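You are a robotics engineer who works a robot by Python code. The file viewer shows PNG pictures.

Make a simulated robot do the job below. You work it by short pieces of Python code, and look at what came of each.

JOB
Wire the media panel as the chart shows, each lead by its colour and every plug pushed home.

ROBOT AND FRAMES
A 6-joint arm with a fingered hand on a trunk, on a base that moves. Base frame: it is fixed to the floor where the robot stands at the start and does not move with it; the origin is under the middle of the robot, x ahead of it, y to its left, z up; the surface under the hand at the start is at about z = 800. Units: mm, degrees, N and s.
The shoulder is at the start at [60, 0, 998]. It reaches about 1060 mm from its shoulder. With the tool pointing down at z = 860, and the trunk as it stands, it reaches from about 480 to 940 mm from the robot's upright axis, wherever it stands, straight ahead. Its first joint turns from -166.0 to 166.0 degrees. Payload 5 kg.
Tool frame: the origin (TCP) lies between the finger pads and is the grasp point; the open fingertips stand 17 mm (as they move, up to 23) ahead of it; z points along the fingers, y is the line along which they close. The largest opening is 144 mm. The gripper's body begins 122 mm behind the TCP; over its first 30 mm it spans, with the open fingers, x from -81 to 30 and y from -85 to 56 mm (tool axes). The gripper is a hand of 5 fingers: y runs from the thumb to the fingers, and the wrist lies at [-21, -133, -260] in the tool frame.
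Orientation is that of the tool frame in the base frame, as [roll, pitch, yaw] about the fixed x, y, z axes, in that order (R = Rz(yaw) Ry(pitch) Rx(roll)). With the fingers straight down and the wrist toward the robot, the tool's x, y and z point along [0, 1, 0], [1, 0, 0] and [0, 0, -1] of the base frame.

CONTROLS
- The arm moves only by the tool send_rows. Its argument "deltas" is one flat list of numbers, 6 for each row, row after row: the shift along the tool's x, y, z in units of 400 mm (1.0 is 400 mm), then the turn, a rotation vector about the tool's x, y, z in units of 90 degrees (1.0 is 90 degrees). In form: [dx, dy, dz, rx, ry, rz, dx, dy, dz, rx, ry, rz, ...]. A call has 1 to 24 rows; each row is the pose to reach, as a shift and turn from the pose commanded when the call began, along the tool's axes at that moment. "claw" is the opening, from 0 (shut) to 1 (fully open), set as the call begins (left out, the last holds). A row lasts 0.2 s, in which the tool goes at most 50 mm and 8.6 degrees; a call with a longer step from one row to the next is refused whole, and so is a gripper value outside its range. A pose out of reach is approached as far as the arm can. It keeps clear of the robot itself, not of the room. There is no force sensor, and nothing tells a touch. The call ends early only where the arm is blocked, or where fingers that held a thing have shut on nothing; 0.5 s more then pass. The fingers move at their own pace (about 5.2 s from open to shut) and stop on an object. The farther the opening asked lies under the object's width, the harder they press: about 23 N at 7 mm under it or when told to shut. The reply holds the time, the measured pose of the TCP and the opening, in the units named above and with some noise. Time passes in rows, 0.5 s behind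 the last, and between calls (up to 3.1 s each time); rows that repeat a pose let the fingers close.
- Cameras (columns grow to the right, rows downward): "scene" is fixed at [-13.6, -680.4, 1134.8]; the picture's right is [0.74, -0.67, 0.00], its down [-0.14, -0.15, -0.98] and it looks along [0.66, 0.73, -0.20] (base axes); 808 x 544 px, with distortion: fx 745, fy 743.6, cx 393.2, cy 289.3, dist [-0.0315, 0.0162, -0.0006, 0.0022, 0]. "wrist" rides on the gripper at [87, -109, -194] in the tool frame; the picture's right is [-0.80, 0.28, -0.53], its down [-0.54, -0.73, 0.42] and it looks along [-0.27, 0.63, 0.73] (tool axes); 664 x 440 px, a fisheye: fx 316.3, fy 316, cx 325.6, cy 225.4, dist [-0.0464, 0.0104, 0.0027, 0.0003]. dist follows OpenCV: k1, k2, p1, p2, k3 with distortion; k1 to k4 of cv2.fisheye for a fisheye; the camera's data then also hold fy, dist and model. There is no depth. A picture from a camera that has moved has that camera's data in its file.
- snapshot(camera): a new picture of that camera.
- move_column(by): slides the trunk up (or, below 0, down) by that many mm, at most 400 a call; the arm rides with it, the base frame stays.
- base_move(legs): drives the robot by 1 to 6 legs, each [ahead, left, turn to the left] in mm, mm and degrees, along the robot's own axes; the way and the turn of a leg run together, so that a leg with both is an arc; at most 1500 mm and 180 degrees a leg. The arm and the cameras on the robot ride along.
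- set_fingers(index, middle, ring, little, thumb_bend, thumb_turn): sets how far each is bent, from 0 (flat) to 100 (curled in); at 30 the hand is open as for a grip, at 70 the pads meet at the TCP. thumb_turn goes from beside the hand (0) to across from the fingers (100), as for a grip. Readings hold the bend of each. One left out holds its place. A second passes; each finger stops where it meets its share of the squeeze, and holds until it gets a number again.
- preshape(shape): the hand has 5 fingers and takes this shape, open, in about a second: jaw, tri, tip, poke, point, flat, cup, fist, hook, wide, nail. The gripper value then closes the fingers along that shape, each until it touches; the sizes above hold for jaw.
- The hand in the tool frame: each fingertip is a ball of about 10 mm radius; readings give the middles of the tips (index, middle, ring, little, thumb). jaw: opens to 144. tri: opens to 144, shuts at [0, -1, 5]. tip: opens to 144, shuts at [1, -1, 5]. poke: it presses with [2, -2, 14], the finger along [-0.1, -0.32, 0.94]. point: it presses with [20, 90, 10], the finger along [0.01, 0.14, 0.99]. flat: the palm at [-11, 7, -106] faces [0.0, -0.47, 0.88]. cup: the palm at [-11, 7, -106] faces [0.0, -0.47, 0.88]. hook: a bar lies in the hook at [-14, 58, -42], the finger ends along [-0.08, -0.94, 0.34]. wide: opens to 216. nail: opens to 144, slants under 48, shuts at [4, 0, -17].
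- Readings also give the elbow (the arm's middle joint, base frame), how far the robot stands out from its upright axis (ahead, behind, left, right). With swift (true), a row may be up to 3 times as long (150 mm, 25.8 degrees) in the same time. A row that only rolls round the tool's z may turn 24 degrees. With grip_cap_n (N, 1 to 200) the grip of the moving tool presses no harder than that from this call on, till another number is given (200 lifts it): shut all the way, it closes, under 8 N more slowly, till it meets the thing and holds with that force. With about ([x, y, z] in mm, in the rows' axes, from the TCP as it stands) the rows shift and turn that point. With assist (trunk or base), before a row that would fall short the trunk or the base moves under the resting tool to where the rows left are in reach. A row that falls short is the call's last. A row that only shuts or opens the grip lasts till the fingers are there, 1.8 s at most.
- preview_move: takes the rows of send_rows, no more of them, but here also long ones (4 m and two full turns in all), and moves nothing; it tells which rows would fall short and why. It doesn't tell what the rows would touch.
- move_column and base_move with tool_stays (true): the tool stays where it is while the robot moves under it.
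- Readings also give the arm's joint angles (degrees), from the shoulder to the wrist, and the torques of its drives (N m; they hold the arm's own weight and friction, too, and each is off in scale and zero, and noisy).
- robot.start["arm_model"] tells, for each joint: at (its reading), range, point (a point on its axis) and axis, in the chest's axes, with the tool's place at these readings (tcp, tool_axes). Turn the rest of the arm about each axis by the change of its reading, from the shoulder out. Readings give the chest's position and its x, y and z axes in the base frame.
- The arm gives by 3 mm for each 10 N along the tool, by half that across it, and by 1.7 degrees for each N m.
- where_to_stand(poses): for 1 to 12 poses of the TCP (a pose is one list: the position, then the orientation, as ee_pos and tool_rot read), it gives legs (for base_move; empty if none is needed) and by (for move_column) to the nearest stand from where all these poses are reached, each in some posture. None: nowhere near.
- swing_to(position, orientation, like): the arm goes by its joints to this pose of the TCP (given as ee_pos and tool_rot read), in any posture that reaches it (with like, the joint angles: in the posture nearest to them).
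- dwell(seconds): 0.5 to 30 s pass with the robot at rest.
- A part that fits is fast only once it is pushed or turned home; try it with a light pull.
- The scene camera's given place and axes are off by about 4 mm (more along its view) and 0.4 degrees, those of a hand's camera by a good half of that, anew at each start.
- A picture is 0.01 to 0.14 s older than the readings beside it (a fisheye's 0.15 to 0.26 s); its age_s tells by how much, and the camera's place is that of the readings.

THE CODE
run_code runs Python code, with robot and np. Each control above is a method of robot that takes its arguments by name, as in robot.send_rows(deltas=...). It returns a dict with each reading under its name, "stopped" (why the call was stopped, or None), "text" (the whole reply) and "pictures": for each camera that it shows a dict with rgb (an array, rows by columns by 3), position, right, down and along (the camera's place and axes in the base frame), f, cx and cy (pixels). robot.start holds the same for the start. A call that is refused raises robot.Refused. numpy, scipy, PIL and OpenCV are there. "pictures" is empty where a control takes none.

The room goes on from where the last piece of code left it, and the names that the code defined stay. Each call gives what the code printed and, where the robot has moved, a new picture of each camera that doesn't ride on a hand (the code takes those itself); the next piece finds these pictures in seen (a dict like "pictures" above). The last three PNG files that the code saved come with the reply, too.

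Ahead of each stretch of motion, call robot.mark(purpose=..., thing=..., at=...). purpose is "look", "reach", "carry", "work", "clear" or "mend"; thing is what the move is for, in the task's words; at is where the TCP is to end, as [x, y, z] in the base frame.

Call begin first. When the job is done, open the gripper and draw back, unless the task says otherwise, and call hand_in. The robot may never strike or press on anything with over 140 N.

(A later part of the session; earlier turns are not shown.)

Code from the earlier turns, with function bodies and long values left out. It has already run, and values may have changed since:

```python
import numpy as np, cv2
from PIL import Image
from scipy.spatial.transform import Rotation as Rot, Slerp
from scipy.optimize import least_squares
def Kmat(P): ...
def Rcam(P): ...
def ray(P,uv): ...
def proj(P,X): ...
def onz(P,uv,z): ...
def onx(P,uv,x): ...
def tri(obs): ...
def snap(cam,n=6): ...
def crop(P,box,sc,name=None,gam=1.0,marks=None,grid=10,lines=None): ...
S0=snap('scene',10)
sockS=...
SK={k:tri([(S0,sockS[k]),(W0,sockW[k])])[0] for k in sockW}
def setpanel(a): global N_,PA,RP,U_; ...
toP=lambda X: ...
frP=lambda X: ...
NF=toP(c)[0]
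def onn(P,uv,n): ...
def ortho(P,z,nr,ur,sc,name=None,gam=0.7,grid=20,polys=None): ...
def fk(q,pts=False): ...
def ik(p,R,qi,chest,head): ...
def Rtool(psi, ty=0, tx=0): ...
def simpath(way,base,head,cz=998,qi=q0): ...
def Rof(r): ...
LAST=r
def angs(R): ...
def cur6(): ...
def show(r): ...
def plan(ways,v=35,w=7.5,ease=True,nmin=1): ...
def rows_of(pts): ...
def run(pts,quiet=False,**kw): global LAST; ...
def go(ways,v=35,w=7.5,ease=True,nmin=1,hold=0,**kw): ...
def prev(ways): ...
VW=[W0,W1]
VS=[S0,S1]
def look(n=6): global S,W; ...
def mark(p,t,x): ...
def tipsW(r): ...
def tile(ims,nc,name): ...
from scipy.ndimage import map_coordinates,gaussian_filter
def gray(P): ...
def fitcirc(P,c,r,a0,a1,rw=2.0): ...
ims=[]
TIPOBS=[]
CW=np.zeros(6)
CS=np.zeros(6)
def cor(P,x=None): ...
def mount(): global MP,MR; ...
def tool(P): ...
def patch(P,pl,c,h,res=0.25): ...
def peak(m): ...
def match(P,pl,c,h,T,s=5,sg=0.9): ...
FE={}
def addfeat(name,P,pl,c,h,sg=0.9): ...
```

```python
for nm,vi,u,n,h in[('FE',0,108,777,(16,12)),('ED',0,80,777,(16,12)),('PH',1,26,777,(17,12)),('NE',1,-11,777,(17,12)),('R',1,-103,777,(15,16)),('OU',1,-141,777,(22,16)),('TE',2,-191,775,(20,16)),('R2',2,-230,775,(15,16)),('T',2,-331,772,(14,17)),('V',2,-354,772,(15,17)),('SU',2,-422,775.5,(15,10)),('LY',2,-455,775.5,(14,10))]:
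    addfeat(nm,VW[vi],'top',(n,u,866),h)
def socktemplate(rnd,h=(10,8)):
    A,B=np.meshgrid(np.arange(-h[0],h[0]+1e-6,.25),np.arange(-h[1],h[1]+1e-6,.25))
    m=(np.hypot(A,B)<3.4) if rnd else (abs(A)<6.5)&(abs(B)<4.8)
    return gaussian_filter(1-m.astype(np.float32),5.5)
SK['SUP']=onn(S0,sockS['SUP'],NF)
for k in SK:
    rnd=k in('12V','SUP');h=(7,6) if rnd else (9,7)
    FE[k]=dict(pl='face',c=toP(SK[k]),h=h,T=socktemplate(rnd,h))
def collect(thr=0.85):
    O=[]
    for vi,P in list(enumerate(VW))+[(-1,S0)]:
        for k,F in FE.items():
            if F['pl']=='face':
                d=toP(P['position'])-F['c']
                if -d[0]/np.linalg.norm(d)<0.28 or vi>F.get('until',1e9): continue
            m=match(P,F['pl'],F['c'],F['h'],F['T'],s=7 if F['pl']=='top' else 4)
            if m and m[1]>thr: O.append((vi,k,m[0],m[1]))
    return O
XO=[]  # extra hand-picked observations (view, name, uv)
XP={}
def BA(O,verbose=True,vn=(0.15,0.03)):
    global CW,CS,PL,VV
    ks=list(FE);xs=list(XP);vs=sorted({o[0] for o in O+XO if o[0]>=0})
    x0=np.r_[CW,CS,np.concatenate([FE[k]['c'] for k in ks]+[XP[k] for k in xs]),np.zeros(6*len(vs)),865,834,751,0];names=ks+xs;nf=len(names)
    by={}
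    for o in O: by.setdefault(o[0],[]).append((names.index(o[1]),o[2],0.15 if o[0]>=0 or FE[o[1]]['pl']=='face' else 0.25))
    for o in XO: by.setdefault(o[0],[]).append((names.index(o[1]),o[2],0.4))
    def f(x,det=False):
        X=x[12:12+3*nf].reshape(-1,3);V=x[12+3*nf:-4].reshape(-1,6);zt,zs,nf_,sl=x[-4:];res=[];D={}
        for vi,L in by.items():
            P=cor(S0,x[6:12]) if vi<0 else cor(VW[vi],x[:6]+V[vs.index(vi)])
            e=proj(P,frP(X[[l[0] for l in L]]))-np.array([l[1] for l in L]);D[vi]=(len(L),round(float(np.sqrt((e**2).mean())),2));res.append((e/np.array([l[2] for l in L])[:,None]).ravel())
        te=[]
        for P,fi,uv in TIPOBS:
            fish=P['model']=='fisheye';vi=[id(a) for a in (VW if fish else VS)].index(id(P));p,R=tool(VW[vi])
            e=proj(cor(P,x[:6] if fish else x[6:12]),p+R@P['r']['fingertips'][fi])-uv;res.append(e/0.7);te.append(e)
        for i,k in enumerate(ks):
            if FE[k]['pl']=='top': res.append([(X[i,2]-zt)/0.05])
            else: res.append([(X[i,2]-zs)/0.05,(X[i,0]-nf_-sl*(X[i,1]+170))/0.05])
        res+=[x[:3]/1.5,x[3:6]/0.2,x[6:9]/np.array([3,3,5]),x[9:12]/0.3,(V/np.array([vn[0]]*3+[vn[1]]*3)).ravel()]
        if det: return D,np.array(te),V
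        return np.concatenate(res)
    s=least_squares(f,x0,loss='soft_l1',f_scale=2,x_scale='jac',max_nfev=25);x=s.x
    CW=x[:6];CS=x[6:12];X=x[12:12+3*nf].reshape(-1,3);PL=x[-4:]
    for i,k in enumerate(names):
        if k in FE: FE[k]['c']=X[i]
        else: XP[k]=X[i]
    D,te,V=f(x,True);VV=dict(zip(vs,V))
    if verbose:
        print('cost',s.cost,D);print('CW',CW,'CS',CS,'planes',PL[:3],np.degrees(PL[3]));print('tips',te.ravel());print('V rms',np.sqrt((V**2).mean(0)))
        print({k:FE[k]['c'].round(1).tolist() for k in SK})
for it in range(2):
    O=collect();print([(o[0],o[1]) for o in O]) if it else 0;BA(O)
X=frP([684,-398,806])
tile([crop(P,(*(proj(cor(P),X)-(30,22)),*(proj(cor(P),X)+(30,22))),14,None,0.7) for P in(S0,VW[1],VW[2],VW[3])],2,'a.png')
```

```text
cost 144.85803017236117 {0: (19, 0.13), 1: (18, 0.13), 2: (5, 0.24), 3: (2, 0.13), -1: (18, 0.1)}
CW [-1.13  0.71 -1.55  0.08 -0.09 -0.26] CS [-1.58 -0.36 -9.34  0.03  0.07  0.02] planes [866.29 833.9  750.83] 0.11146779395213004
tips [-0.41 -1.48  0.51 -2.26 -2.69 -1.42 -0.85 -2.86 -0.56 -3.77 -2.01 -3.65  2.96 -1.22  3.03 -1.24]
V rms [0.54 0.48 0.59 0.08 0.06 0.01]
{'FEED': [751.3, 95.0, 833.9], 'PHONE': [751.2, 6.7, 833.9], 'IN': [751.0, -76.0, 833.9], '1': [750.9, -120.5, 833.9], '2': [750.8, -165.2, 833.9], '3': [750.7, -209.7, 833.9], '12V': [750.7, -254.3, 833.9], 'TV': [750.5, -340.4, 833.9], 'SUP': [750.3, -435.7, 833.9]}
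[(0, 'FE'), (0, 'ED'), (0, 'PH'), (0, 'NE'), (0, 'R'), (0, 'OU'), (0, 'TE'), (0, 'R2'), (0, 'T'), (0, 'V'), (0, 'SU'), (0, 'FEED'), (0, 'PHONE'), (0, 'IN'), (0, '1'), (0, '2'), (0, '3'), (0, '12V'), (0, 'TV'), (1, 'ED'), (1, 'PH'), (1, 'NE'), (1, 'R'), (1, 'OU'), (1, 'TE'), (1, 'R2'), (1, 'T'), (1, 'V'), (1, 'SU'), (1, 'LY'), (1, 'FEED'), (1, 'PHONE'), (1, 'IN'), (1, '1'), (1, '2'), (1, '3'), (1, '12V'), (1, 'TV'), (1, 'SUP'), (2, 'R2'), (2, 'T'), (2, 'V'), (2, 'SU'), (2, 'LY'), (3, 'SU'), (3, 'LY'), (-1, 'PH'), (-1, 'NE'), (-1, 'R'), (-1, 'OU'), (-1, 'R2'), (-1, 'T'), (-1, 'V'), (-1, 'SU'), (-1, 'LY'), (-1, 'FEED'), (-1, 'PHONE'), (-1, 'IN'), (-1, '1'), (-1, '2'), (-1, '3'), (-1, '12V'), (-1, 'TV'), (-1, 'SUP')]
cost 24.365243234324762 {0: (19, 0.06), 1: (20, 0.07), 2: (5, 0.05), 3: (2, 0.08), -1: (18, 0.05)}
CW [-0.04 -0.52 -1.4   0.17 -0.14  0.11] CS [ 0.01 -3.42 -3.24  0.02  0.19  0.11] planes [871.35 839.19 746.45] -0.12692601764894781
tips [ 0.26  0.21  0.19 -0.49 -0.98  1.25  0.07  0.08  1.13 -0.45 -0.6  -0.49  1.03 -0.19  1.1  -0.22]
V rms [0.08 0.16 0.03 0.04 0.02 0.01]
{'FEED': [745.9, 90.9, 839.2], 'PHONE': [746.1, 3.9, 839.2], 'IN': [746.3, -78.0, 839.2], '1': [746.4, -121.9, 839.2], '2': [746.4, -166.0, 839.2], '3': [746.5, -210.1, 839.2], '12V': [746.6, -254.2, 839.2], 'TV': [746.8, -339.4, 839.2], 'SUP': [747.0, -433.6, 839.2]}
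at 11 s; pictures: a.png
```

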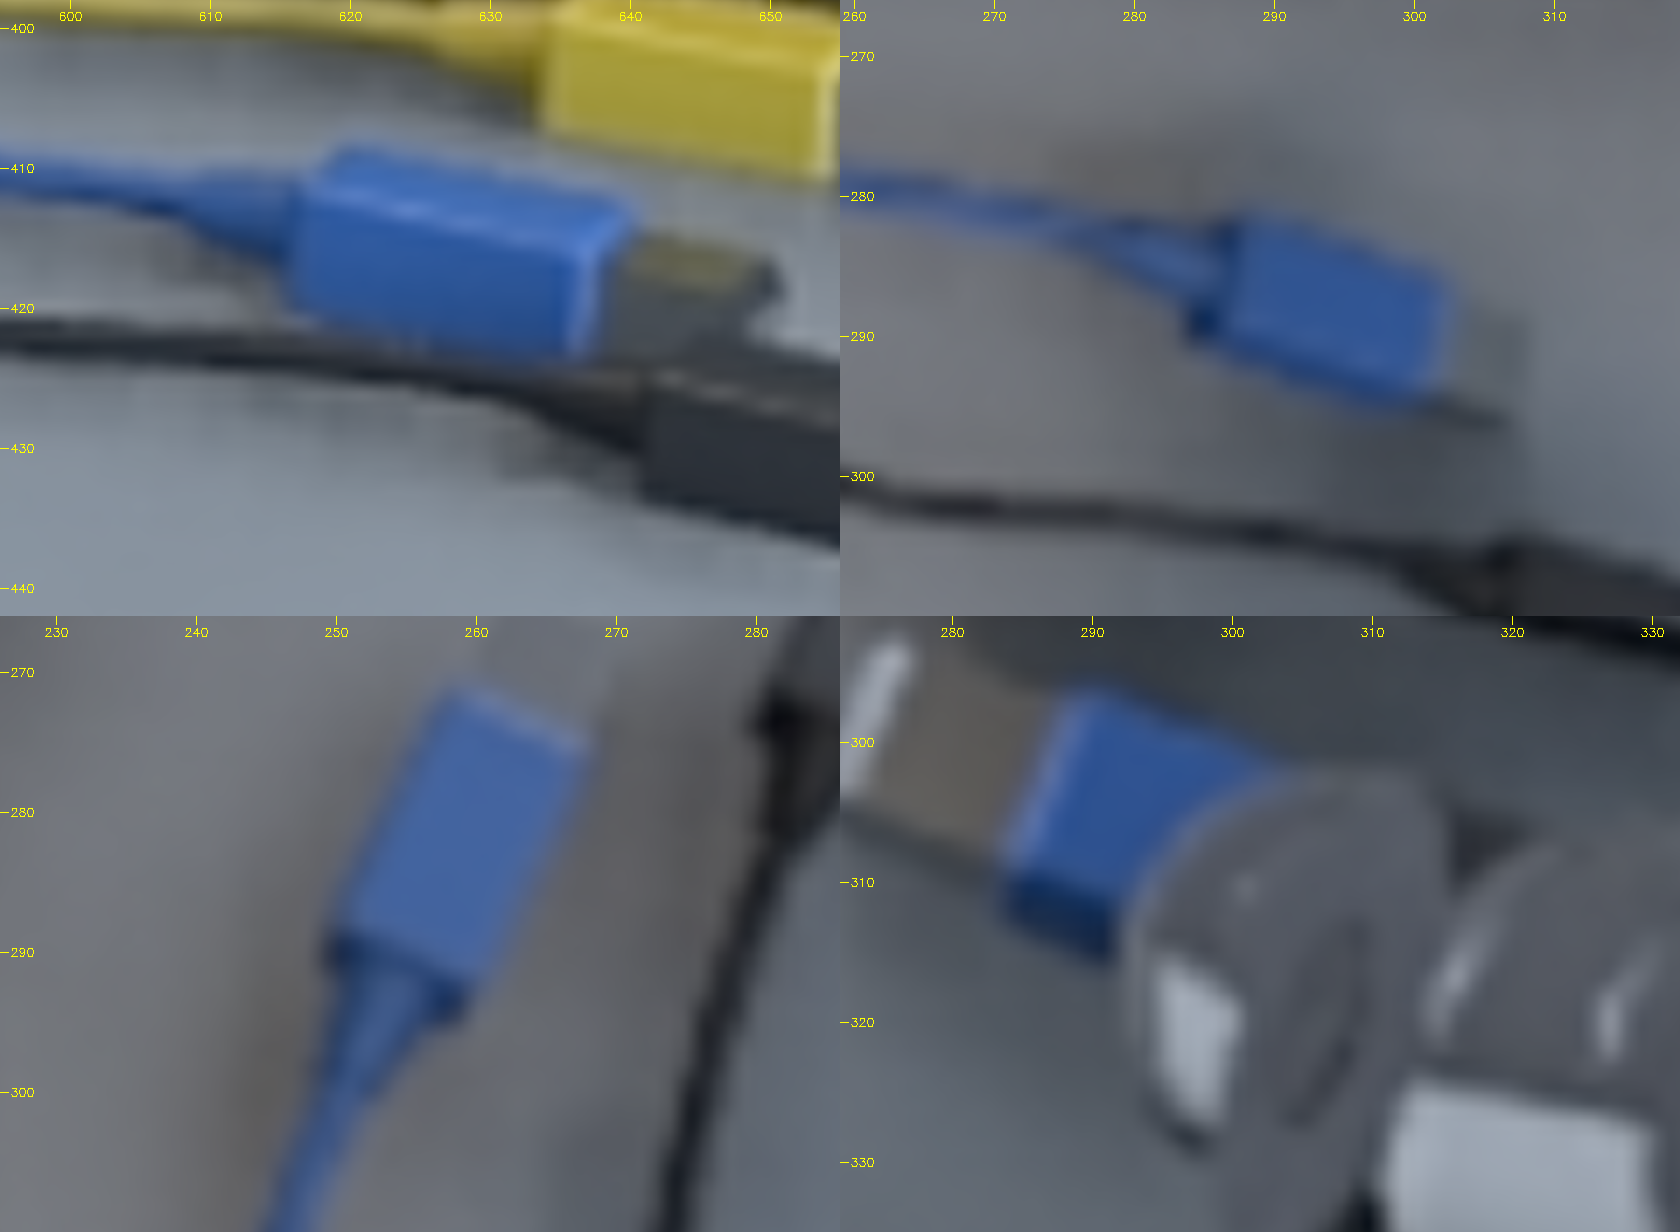

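```python
O=collect();BA(O)
DIM={'net':dict(L=25.5,W=14,H=11.5,nl=13,nw=11.7,nh=8,ch=2.3),'dc':dict(L=25.5,W=14,H=11.5,nl=10,nw=5.5,nh=5.5,ch=1.2)}
def boxedges(x0,x1,w0,h0,w1=None,h1=None):
    w1=w0 if w1 is None else w1;h1=h0 if h1 is None else h1
    sg=[(1,1),(-1,1),(-1,-1),(1,-1)]
    V=np.array([[x0,a*w0/2,b*h0/2] for a,b in sg]+[[x1,a*w1/2,b*h1/2] for a,b in sg],float)
    F=[[0,1,2,3],[4,5,6,7]]+[[i,(i+1)%4,4+(i+1)%4,4+i] for i in range(4)];c=V.mean(0);Nn=[]
    for f in F:
        n=np.cross(V[f[1]]-V[f[0]],V[f[2]]-V[f[0]]);n/=np.linalg.norm(n);n*=np.sign(n@(V[f[0]]-c));Nn.append((n,n@V[f[0]]))
    E={}
    for j,f in enumerate(F):
        for i in range(4): E.setdefault(tuple(sorted((f[i],f[(i+1)%4]))),[]).append(j)
    return V,Nn,E
def parts(d):
    a=d['L']/2;b=a+d['nl']
    return [boxedges(-a,a,d['W'],d['H']),boxedges(a,b-d['ch'],d['nw'],d['nh']),boxedges(b-d['ch'],b,d['nw'],d['nh'],d['nw']-2*d['ch']*.9,d['nh']-2*d['ch']*.9),boxedges(-a-10,-a,4.5,4.5,8,8)]
def hit(p,c,Nn):
    t0,t1=0.0,1.0;d=c-p
    for n,o in Nn:
        den=n@d;num=o-0.05-n@p
        if abs(den)<1e-9:
            if num<0:return False
        elif den>0:t1=min(t1,num/den)
        else:t0=max(t0,num/den)
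    return t0<t1
def Rplug(x): return RP@Rot.from_euler('ZYX',[x[3],-x[4],x[5]],degrees=True).as_matrix()  # yaw, pitch (nose up +), roll
def samples(P,p,R,d,step=1.2,body_only=False):
    c=R.T@(P['position']-p);PP=parts(d);out=[];rnd=d['nw']==d['nh']
    for pi,(V,Nn,E) in enumerate(PP[:1 if body_only or rnd else 3]):
        for (i,j),fs in E.items():
            if pi>0 and j<4: continue
            cs=[(Nn[f][0]@c-Nn[f][1])/np.linalg.norm(c) for f in fs]
            if max(cs)<=0: continue
            if min(cs)>0 and min(cs)<0.2: continue
            if pi==1 and i>=4: continue
            L=np.linalg.norm(V[j]-V[i]);n=max(1,int((L-2)/step))
            for t in (np.linspace(1.3/L,1-1.3/L,n) if n>1 else [0.5]):
                q=V[i]+t*(V[j]-V[i])
                if any(hit(q,c,PP[k][1]) for k in range(4)): continue
                out.append((pi,i,j,t,min(cs)<=0))
    if rnd and not body_only:
        for s in(-1,1):
            for t in np.linspace(.15,.8,6): out.append((9,s,0,t,True))
        out+=[(8,0,0,0,True)]*3
        out=[o for o in out if o[0]<8 or not hit(spt([o],d,c)[0][0],c,PP[0][1])]
    return out
def spt(sm,d,c):
    PP=parts(d);A=[];T=[];s=np.cross([1,0,0],c);s/=np.linalg.norm(s)
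    for pi,i,j,t,_ in sm:
        if pi==9: A.append(np.array([d['L']/2+t*d['nl'],0,0])+i*s*d['nw']/2);T.append([1,0,0])
        elif pi==8: A.append(np.array([d['L']/2+d['nl'],0,0]));T.append(s)
        else: V=PP[pi][0];A.append(V[i]+t*(V[j]-V[i]));T.append((V[j]-V[i])/np.linalg.norm(V[j]-V[i]))
    return np.array(A),np.array(T,float)
def handcaps(r):
    t=np.array(r['fingertips']);i=t[0];h=t[4];k=np.clip((i[1]-20)/56,0,1)
    dip=i+(1-k)*np.array([3,11,-17])+k*np.array([2,-3,-20]);pip=(1-k)*np.array([10,42,-38])+k*np.array([9,66,-42])
    ip=h+(1-k)*np.array([0,-13,-24])+k*np.array([0,2,-27]);mp=(1-k)*np.array([0,-50,-63])+k*np.array([0,-76,-66])
    return [(i,dip,10),(dip,pip,12),(pip,np.array([17,48,-95]),13),(h,ip,11),(ip,ip,15.5),(ip,mp,13),(mp,np.array([0,-52,-125]),19),
      (np.array([-14,44,-46]),np.array([-14,12,-46]),14),(np.array([-39,42,-52]),np.array([-37,9,-53]),14),(np.array([-63,34,-68]),np.array([-57,5,-64]),13),
      (np.array([-14,44,-46]),np.array([-12,48,-100]),13),(np.array([-39,42,-52]),np.array([-39,45,-105]),13),(np.array([-63,34,-68]),np.array([-66,36,-115]),12),(t[1],t[3],13),(np.array([-25,-10,-130]),np.array([-25,-60,-170]),50)]
def occl(P,X,pose,r,pad=1.0):
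    p,R=pose;c=R.T@(P['position']-p);Xl=(X-p)@R;bad=np.zeros(len(X),bool);D=c-Xl;D/=np.linalg.norm(D,axis=1,keepdims=True)
    for a,b,rad in handcaps(r):
        for t in np.linspace(0,1,8):
            v=a+t*(b-a)-Xl;s=np.maximum((v*D).sum(1),0);bad|=np.linalg.norm(v-s[:,None]*D,axis=1)<rad+pad
    return bad
def grad(P):
    if 'sp' not in P:
        from scipy.ndimage import spline_filter
        P['sp']=[spline_filter(P['rgb'][...,k].astype(float),3) for k in range(3)]
    return P['sp']
def view(kind,vi):
    P=(VW if kind=='w' else VS)[vi];grad(P);Q=cor(P);Q['pose']=tool(VW[vi]);return Q
def fitplug(views,x,kind='net',free=(0,1,3),dims=(),rng=(2.5,2,1.5,1.2,1.0),prior=None,body_only=False,name=None,carry=None,sc=None):
    # x: n,u,z,yaw,pitch,roll of body centre (panel frame); carry: index of the view in whose tool pose x is given (plug rides with tool)
    x=np.array(x,float);d=dict(DIM[kind]);free=list(free);x00=x.copy()
    def pose(x,P):
        p,R=frP(x[:3]),Rplug(x)
        if carry is not None:
            p0,R0=views[carry]['pose'];p1,R1=P['pose'];M=R1@R0.T;p=p1+M@(p-p0);R=M@R
        return p,R
    for rg in rng:
        data=[]
        for P in views:
            p,R=pose(x,P);sm=samples(P,p,R,d,body_only=body_only);c=R.T@(P['position']-p);A,T=spt(sm,d,c);X=p+A@R.T
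            ok=~occl(P,X,P['pose'],P['r']);uv=proj(P,X);t=proj(P,X+0.3*T@R.T)-uv;ln=np.linalg.norm(t,axis=1);nr=np.c_[-t[:,1],t[:,0]]/ln[:,None]
            s=np.arange(-rg-.2,rg+.21,0.1);xy=uv[:,None]+s[None,:,None]*nr[:,None]
            v=np.stack([map_coordinates(P['sp'][k],[xy[...,1],xy[...,0]],order=3,prefilter=False) for k in range(3)],-1)
            g=np.linalg.norm(np.gradient(v,0.1,axis=1),axis=2);j=g.argmax(1);gm=g.max(1);ok&=(j>0)&(j<len(s)-1)&(gm>6)
            w=np.minimum(gm/25,1)*np.array([1 if a[4] else .5 for a in sm])*np.sqrt(np.minimum(ln/0.3*1.2/2,1))
            if ok.any(): data.append((P,[a for a,o in zip(sm,ok) if o],c,(uv+s[j][:,None]*nr)[ok],nr[ok],w[ok],A[ok]))
        def f(y):
            xx=x.copy();xx[free]=y[:len(free)];dd=dict(d);dd.update(zip(dims,y[len(free):]));res=[]
            for P,sm,c,tg,nr,w,A in data:
                p,R=pose(xx,P)
                if dims:A=spt(sm,dd,c)[0]
                res.append(((proj(P,p+A@R.T)-tg)*nr).sum(1)*w/0.25)
            res.append(((xx-x00)/(np.array(prior) if prior is not None else 10))[free])
            return np.concatenate(res)
        so=least_squares(f,np.r_[x[free],[d[k] for k in dims]],loss='cauchy',f_scale=1.2);x[free]=so.x[:len(free)];d.update(zip(dims,so.x[len(free):]))
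    sd=np.sqrt(np.diag(np.linalg.pinv(so.jac.T@so.jac)))
    print('fit',x,{k:round(float(d[k]),2) for k in dims},'sd',sd,'n',[len(a[1]) for a in data],'rms',round(float(np.sqrt((so.fun**2).mean())),2))
    ims=[];raw=[]
    for P in views:
        p,R=pose(x,P);c=proj(P,p+R[:,0]*4);hw=34*P['f']/np.linalg.norm(p-P['position']);hw=int(hw)+1;c=np.round(c);k=(sc or 560)/(2*hw)
        A,T=spt(samples(P,p,R,d,0.8),d,R.T@(P['position']-p));X=p+A@R.T;ok=~occl(P,X,P['pose'],P['r'],-1)
        L=list(zip(proj(P,X-.3*T@R.T)[ok],proj(P,X+.3*T@R.T)[ok]))
        ims.append(crop(P,(*(c-hw),*(c+hw)),k,None,0.65,lines=L));raw.append(crop(P,(*(c-hw),*(c+hw)),k,None,0.65))
    if name: tile(raw+ims,len(ims),name)
    return x,d
g,d=fitplug([view('s',0),view('w',3)],(508,-422,812.5,-102,0,0),free=(0,1,2,3),rng=(4,3,2,2))
g,d=fitplug([view('s',0),view('w',3)],g,free=(0,1,2,3),dims=('L','W','H','nl','nw','nh'),name='a.png')
b,d=fitplug([view('s',0),view('w',1),view('w',2),view('w',3)],(680,-400,812.5,-90,0,0),free=(0,1,2,3),rng=(4,3,2,2))
b,d=fitplug([view('s',0),view('w',1),view('w',2),view('w',3)],b,free=(0,1,2,3),dims=('L','W','H','nl'),name='b.png',sc=450)
k,d=fitplug([view('s',0),view('w',1),view('w',2),view('w',3)],(654,-440,812.5,-90,0,0),'dc',free=(0,1,2,3),rng=(4,3,2,2))
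k,d=fitplug([view('s',0),view('w',1),view('w',2),view('w',3)],k,'dc',free=(0,1,2,3),dims=('L','W','H','nl'),name='c.png',sc=450)
```

```text
cost 24.101411278693725 {0: (19, 0.06), 1: (20, 0.07), 2: (5, 0.05), 3: (2, 0.07), -1: (18, 0.05)}
CW [-0.05 -0.53 -1.42  0.17 -0.14  0.1 ] CS [ 0.04 -3.41 -3.23  0.02  0.19  0.11] planes [871.35 839.2  746.45] -0.12482884697920699
tips [ 0.26  0.21  0.18 -0.49 -0.97  1.25  0.07  0.08  1.13 -0.45 -0.59 -0.49  1.03 -0.19  1.1  -0.22]
V rms [0.08 0.16 0.03 0.04 0.02 0.01]
{'FEED': [745.9, 90.9, 839.2], 'PHONE': [746.1, 3.9, 839.2], 'IN': [746.2, -78.0, 839.2], '1': [746.3, -121.9, 839.2], '2': [746.4, -166.0, 839.2], '3': [746.5, -210.1, 839.2], '12V': [746.6, -254.2, 839.2], 'TV': [746.8, -339.3, 839.2], 'SUP': [747.0, -433.6, 839.2]}
fit [ 511.79 -421.66  810.7  -101.17    0.      0.  ] {} sd [0.16 0.15 0.08 0.64] n [118, 105] rms 1.45
fit [ 511.76 -421.35  810.78 -100.6     0.      0.  ] {'L': 24.39, 'W': 13.29, 'H': 10.94, 'nl': 14.19, 'nw': 12.16, 'nh': 7.82} sd [0.11 0.13 0.06 0.47 0.26 0.25 0.17 0.33 0.48 0.31] n [119, 100] rms 0.62
fit [ 683.74 -402.01  810.87  -89.37    0.      0.  ] {} sd [0.09 0.08 0.09 0.43] n [122, 116, 91, 65] rms 1.47
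fit [ 683.8  -402.11  810.85  -89.75    0.      0.  ] {'L': 25.18, 'W': 13.34, 'H': 11.5, 'nl': 12.97} sd [0.07 0.11 0.1  0.38 0.21 0.15 0.25 0.19] n [112, 118, 90, 67] rms 0.89
fit [ 658.58 -439.45  811.09  -90.09    0.      0.  ] {} sd [0.06 0.11 0.08 0.41] n [115, 96, 82, 93] rms 1.75
fit [ 658.78 -439.48  811.01  -90.25    0.      0.  ] {'L': 24.27, 'W': 13.36, 'H': 10.81, 'nl': 11.31} sd [0.07 0.14 0.08 0.36 0.28 0.16 0.17 0.22] n [97, 91, 77, 90] rms 0.96
at 11 s; pictures: a.png, b.png, c.png
```

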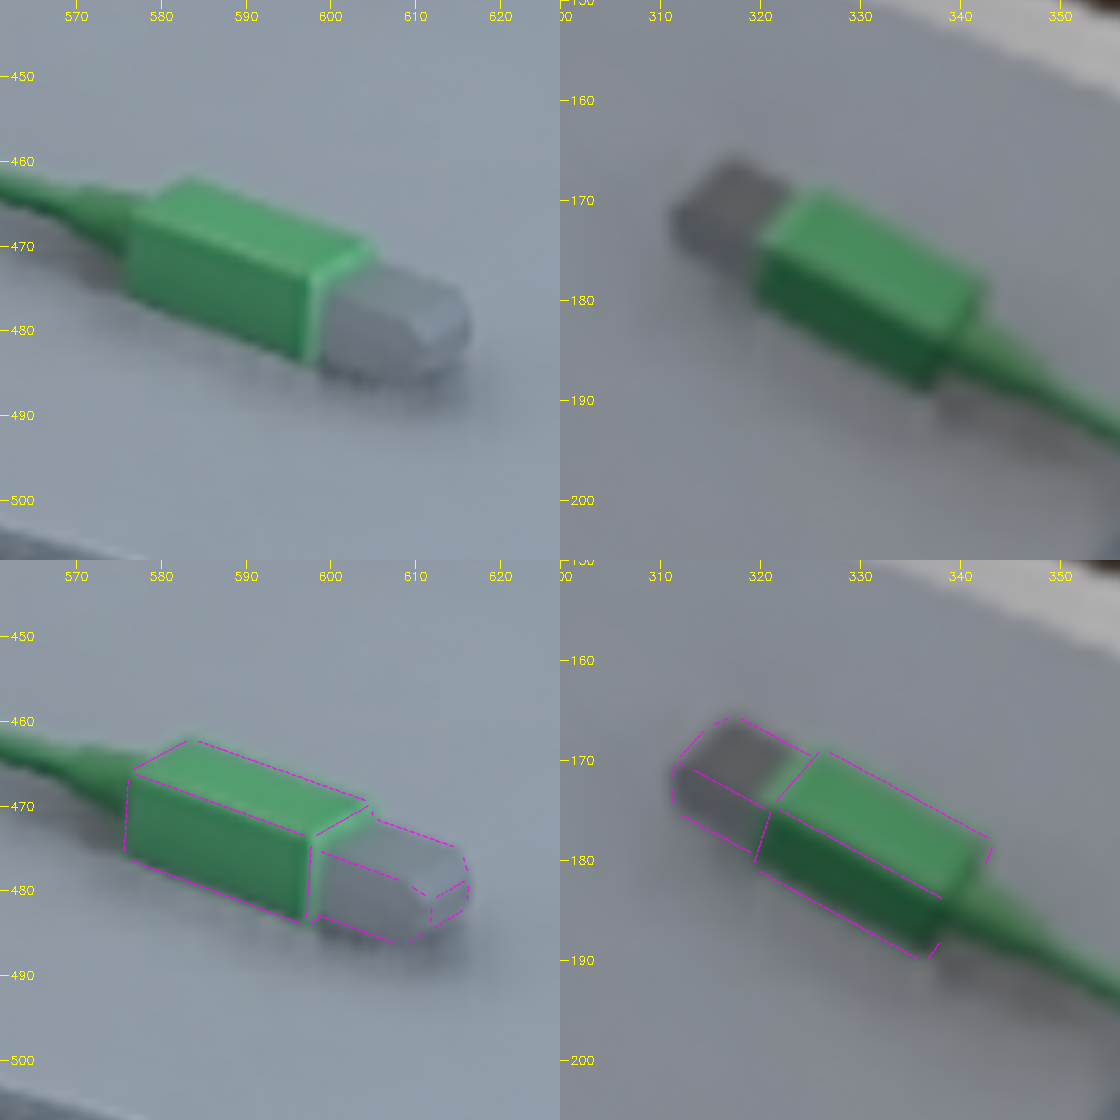

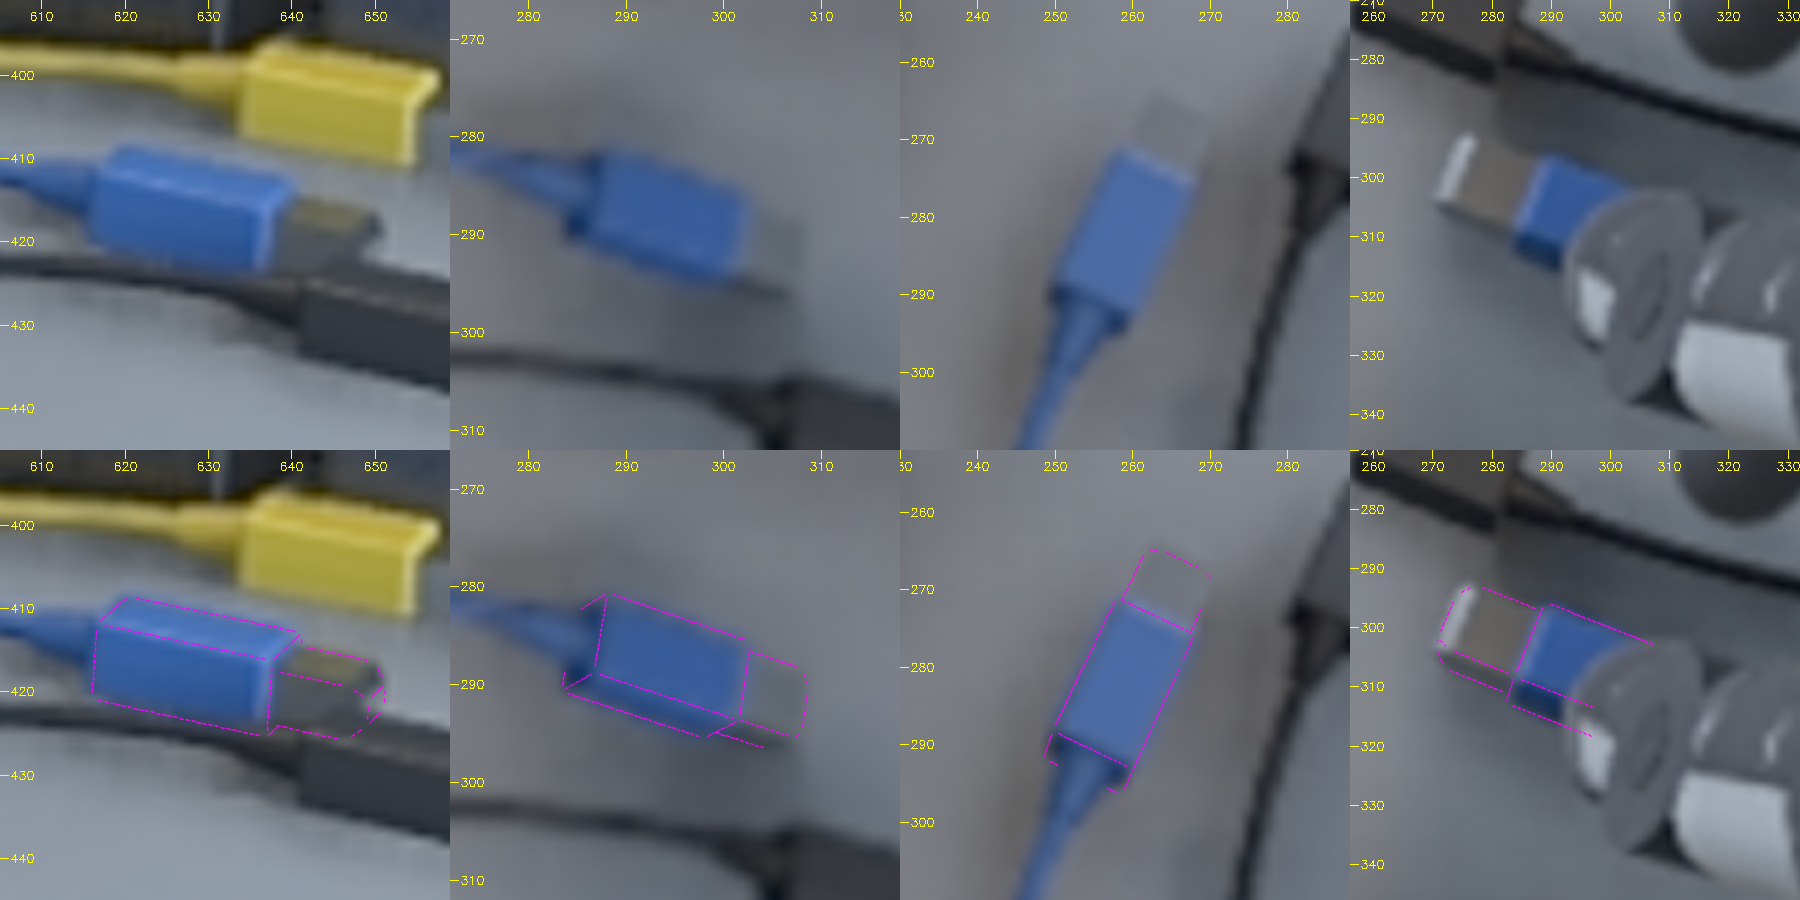

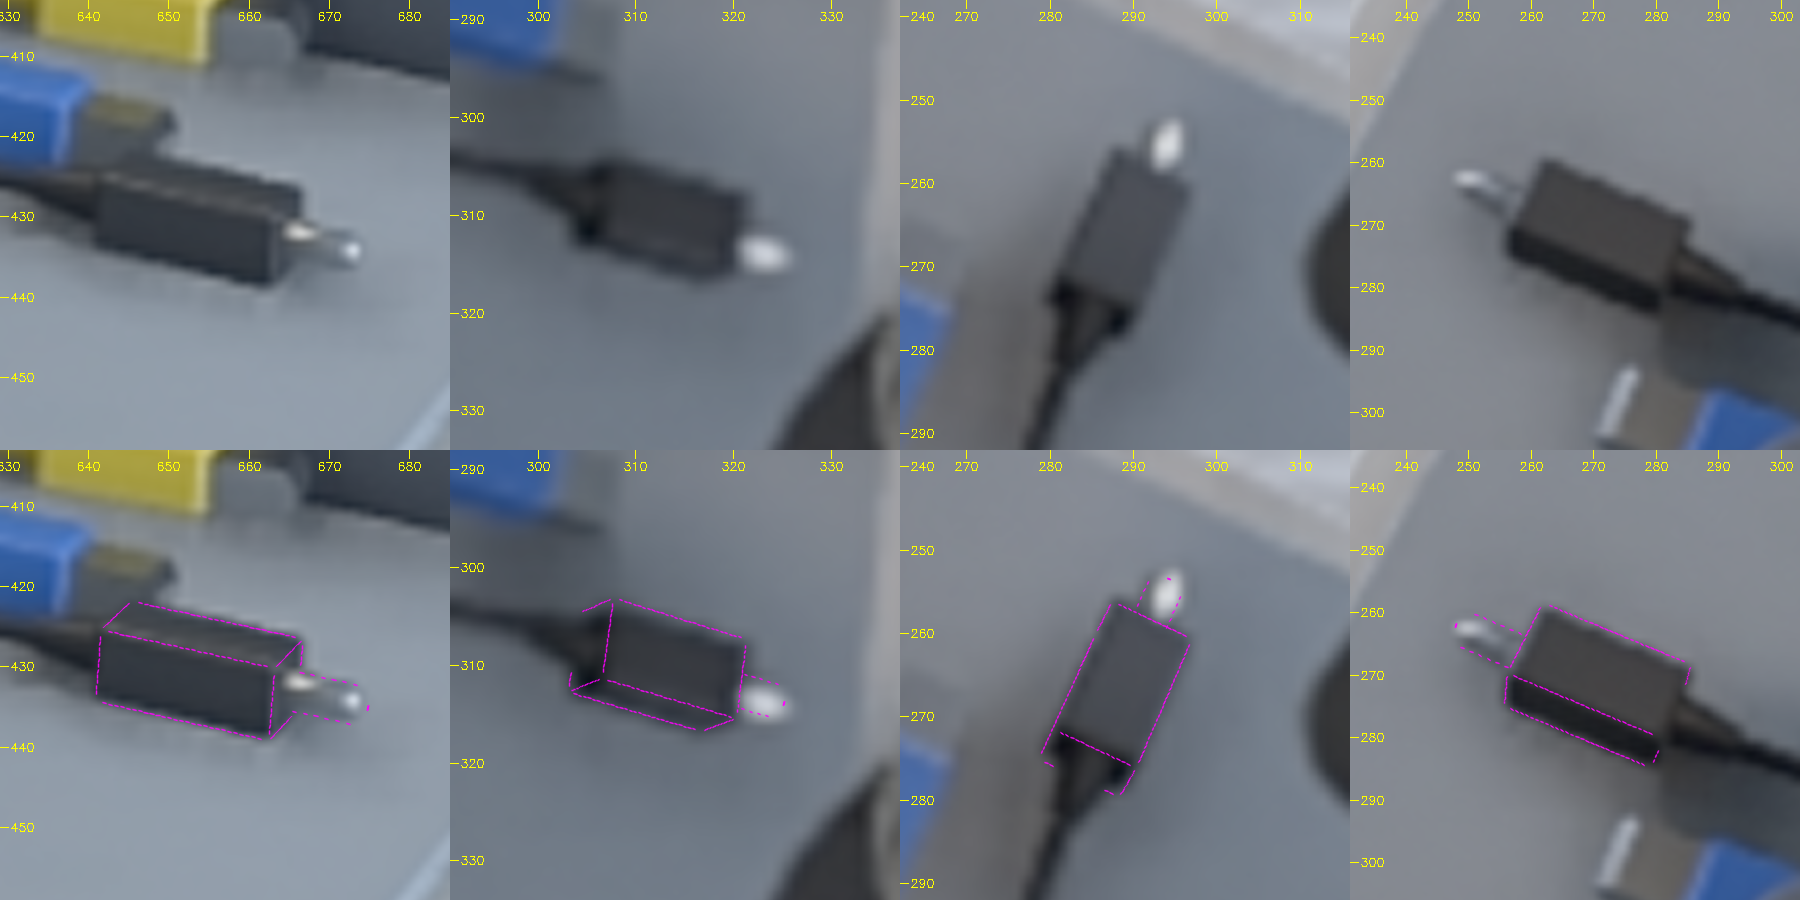

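```python
DIM['net'].update(L=24.6,W=13.4,H=11.0,nl=13.6,nw=11.7,nh=8);DIM['dc'].update(L=24.4,W=13.4,H=11.0,nl=11.2)
ZP=810.9;ZM=805.2
def act6(P=None):
    p,R=tool(P or VW[-1]);return np.r_[toP(p),angs(R)]
def tips(P=None):
    P=P or VW[-1];p,R=tool(P);return toP(p+np.array(P['r']['fingertips'])[[0,4]]@R.T)
def state():
    print('act',act6(),'act-cmd',act6()-cur6(),'tips',tips().ravel())
PIN=np.array([0.5,-0.3,4.8])
def grasp6(pl,ty,h,back=2.0,tx=0):
    R=RP.T@Rtool(pl[3],ty,tx);a=np.radians(pl[3]);c=np.array([pl[0]-back*np.cos(a),pl[1]-back*np.sin(a),ZM+h])
    return np.r_[c-R@PIN,pl[3],ty,tx]
def closeups(X=None,name='a.png',hw=45):
    X=frP(X) if X is not None else tool(VW[-1])[0]+tool(VW[-1])[1]@[5,0,8];ims=[]
    for P in(VS[-1],VW[-1]):
        Q=cor(P);c=np.round(proj(Q,X));h=int(hw*P['f']/np.linalg.norm(X-Q['position']));ims.append(crop(P,(*(c-h),*(c+h)),420/h,None,0.6))
    tile(ims,2,name)
state();bR=b
off=act6()-cur6()
go([grasp6(bR,20,14.5)-off],v=15);look();state();closeups()
```

```text
act [ 684.55 -392.54  863.11  -89.88   20.05   -0.09] act-cmd [ 0.55  1.46 -1.89  0.12  0.05 -0.09] tips [ 664.54 -395.7   858.1   705.94 -393.49  859.49]
stopped None t 13.3 meas [ 681.98 -400.03  825.3 ] [-89.62  20.    -0.09] cmd [ 682.93 -399.45  825.93  -89.87   19.95    0.09] w 21.4
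  idx [0.0, 19.9, 5.8] thumb [-0.3, -21.4, 3.7] q [-3.4, 43.4, 0.0, 59.0, -82.4, 146.7, 116.3] tau [0.07, -32.56, 0.12, -11.54, -1.4, -0.25, -0.04] cz 882.5
act [ 683.17 -398.96  824.37  -89.75   20.14   -0.19] act-cmd [ 0.24  0.49 -1.57  0.12  0.2  -0.27] tips [ 663.26 -401.04  818.99  704.56 -399.86  820.72]
at 13 s; pictures: scene, a.png
```

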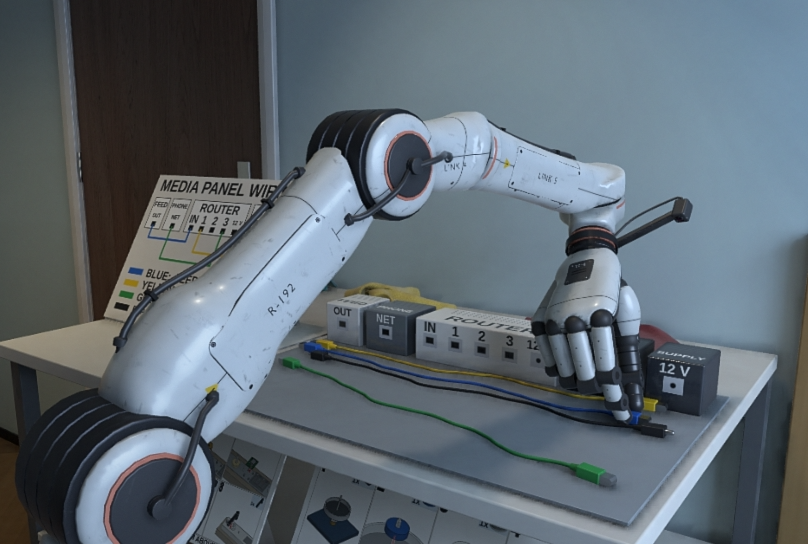

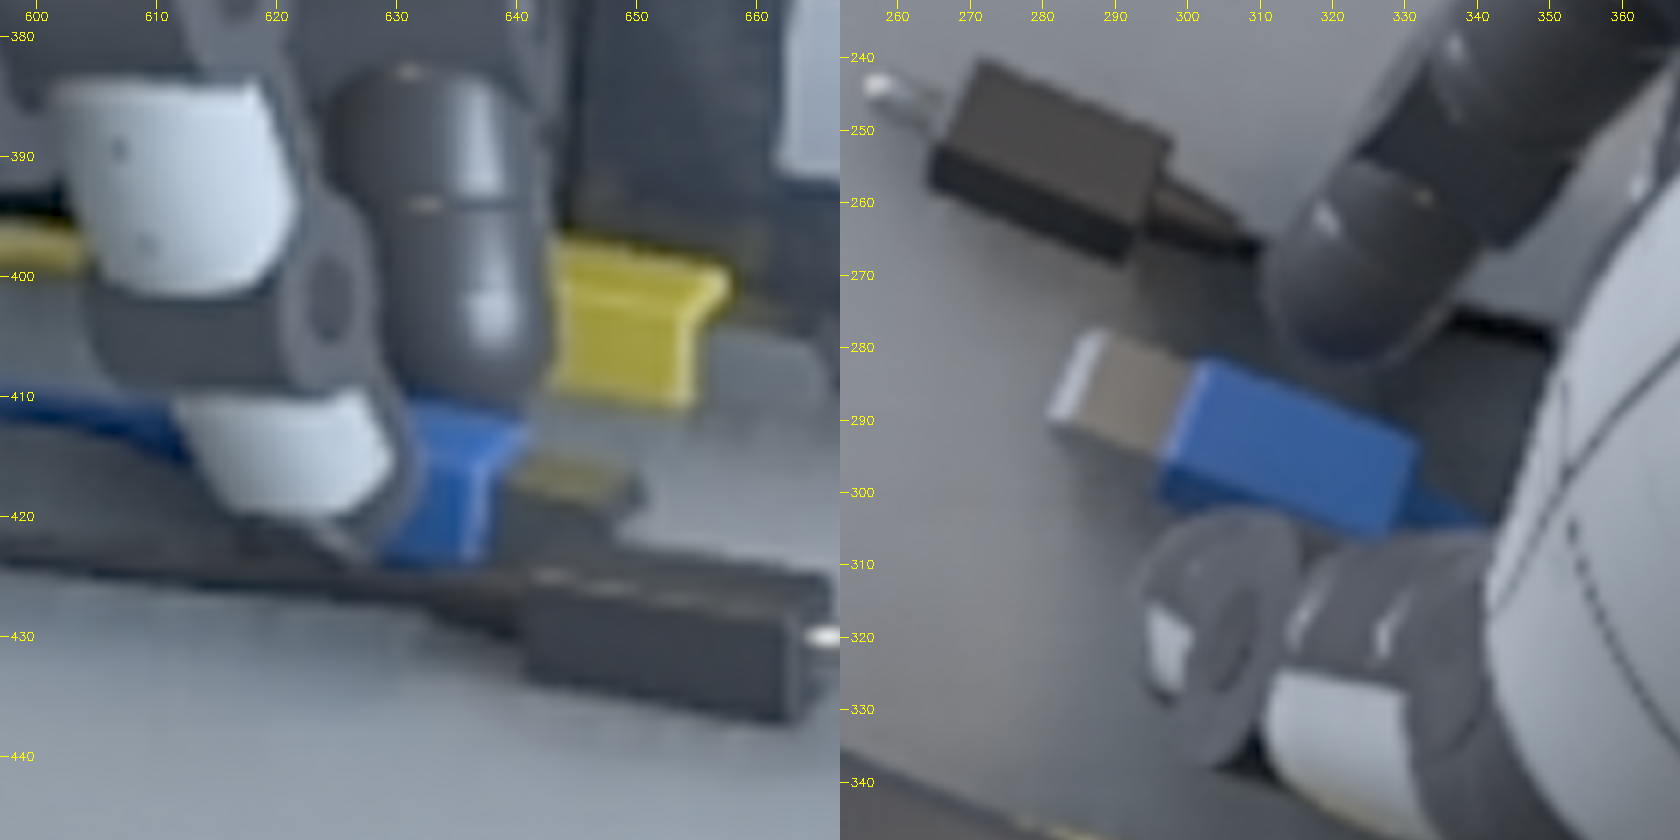

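```python
c=cur6()
run([c+[1.5,0,0,0,0,-.5],c+[2,0,-1.5,0,0,-1],c+[2,0,-3.5,0,0,-1]],claw=0.115);look();state();closeups()
```

```text
stopped None t 14.5 meas [ 683.93 -399.53  823.7 ] [-89.76  20.    -0.75] cmd [ 684.93 -399.45  822.43  -89.87   19.95   -0.91] w 17.0
  idx [2.6, 13.4, 5.3] thumb [0.5, -16.2, 3.1] q [-3.5, 44.8, 0.0, 57.3, -84.6, 149.1, 113.9] tau [0.27, -31.65, -0.01, -10.71, -1.16, -0.4, -0.09] cz 882.6
act [ 684.06 -397.64  824.04  -89.69   20.01   -0.92] act-cmd [-0.88  1.81  1.6   0.19  0.06 -0.01] tips [ 670.62 -401.97  820.16  700.22 -399.08  821.03]
at 14 s; pictures: scene, a.png
```

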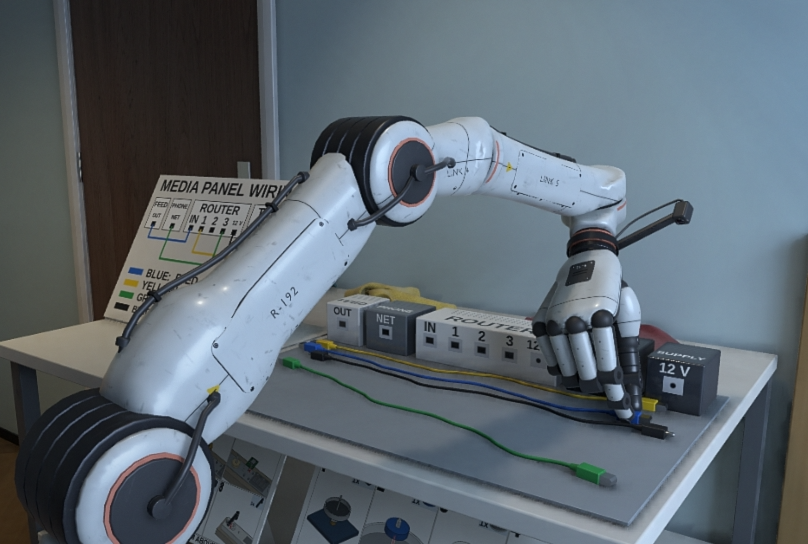

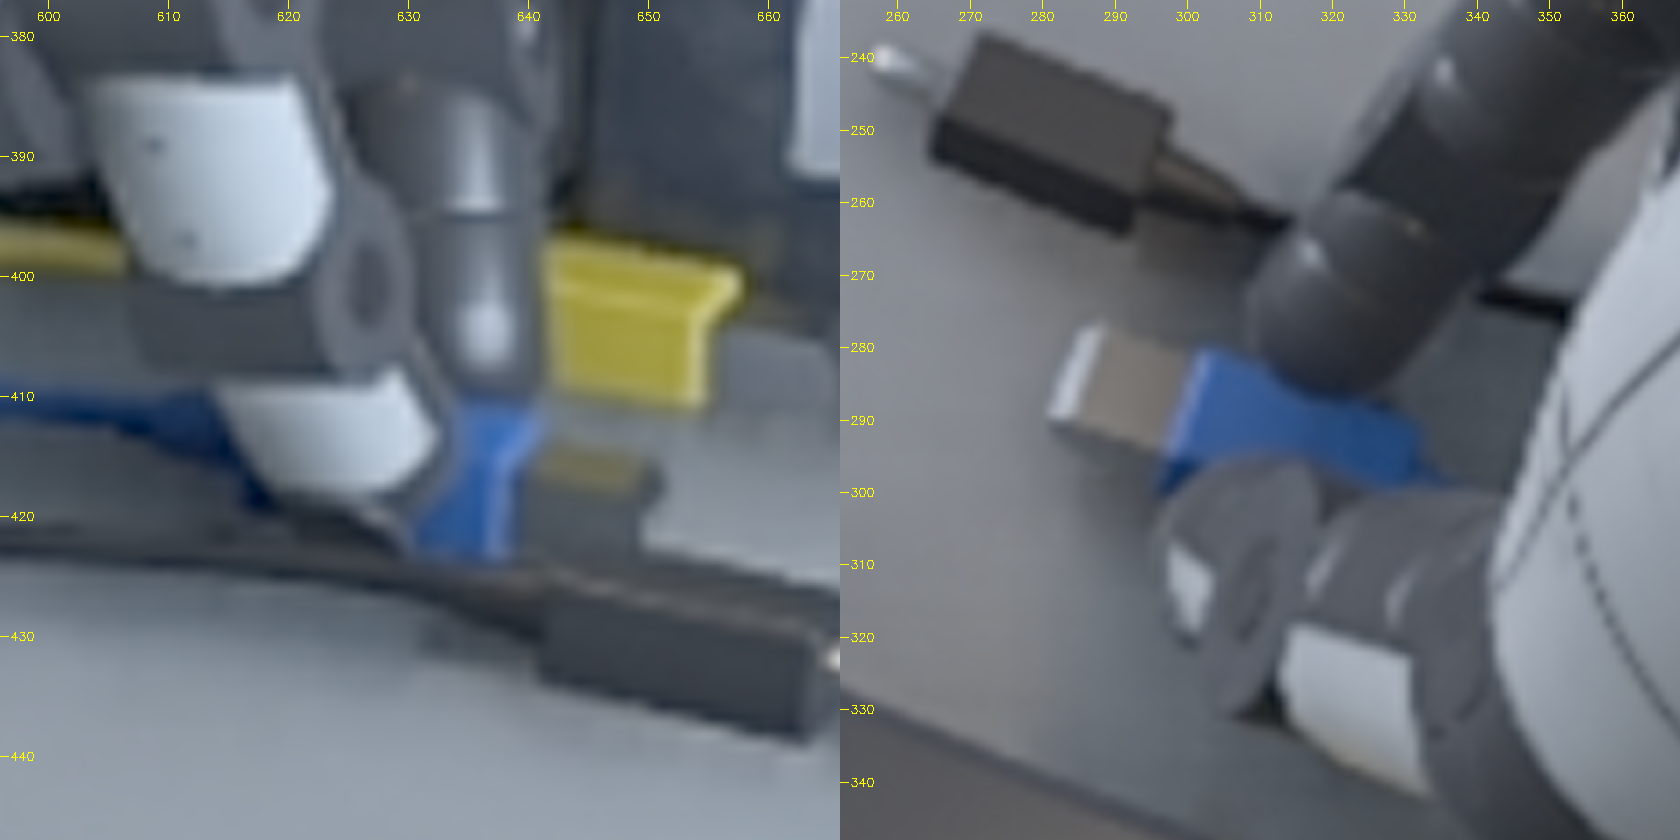

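```python
print(LAST['text'])
x,d=fitplug([view('s',-1),view('w',-1)],bR,free=range(6),name='b.png',prior=[5,5,5,10,10,10])
x,d=fitplug([view('s',-2),view('w',-2)],bR,free=range(6),prior=[5,5,5,10,10,10])
for i in(-2,-1):
    print(proj(view('w',i),frP(tips(VW[i]))),proj(view('s',i),frP(tips(VW[i]))),VW[i]['r']['bend'])
crop(VS[2],(540,275,630,330),20,'a.png',0.5)
```

```text
time: 14.5
ee_pos: [753.3, -244.8, 823.7]
tool_rot: [179.2, -20.0, -77.2]
grip_width: 17.0
shape: tip
bend: [68.0, 97.0, 98.0, 100.0, 65.0, 100.0]
fingertips: [[2.6, 13.4, 5.3], [-11.6, -5.5, -74.8], [-34.7, -9.6, -85.7], [-50.8, -10.2, -94.7], [0.5, -16.2, 3.1]]
joint angles: [-3.5, 44.8, 0.0, 57.3, -84.6, 149.1, 113.9]
joint torques: [0.27, -31.65, -0.01, -10.71, -1.16, -0.4, -0.09]
elbow: [455.5, -132.0, 1106.4]
joints allow a turn about the tool's z of: [50.0, -160.0]
trunk travel left (down, up): [-292.0, 298.0]
robot x, y, heading: [117.4, -150.2, -0.1]
stands out: [814.0, 319.0, 319.0, 319.0]
chest position: [118.6, -148.7, 882.6]
chest axes: [[1.0, -0.0015, -0.0014], [0.0015, 1.0, -0.0005], [0.0014, 0.0005, 1.0]]
fit [ 684.1  -401.09  812.05  -87.5    -0.42    0.18] {} sd [0.19 0.15 0.16 0.62 0.63 1.39] n [62, 41] rms 1.01
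fit [ 684.39 -402.12  811.71  -91.55   -3.07    0.34] {} sd [0.11 0.1  0.18 0.46 0.74 1.03] n [67, 70] rms 0.9
[[324.4  271.72]
 [310.13 316.04]] [[622.27 415.38]
 [632.94 403.69]] [63.0, 93.0, 95.0, 96.0, 64.0, 100.0]
[[319.75 276.53]
 [311.81 309.39]] [[625.23 412.75]
 [631.14 404.34]] [68.0, 97.0, 98.0, 100.0, 65.0, 100.0]
at 14 s; pictures: b.png, a.png
```

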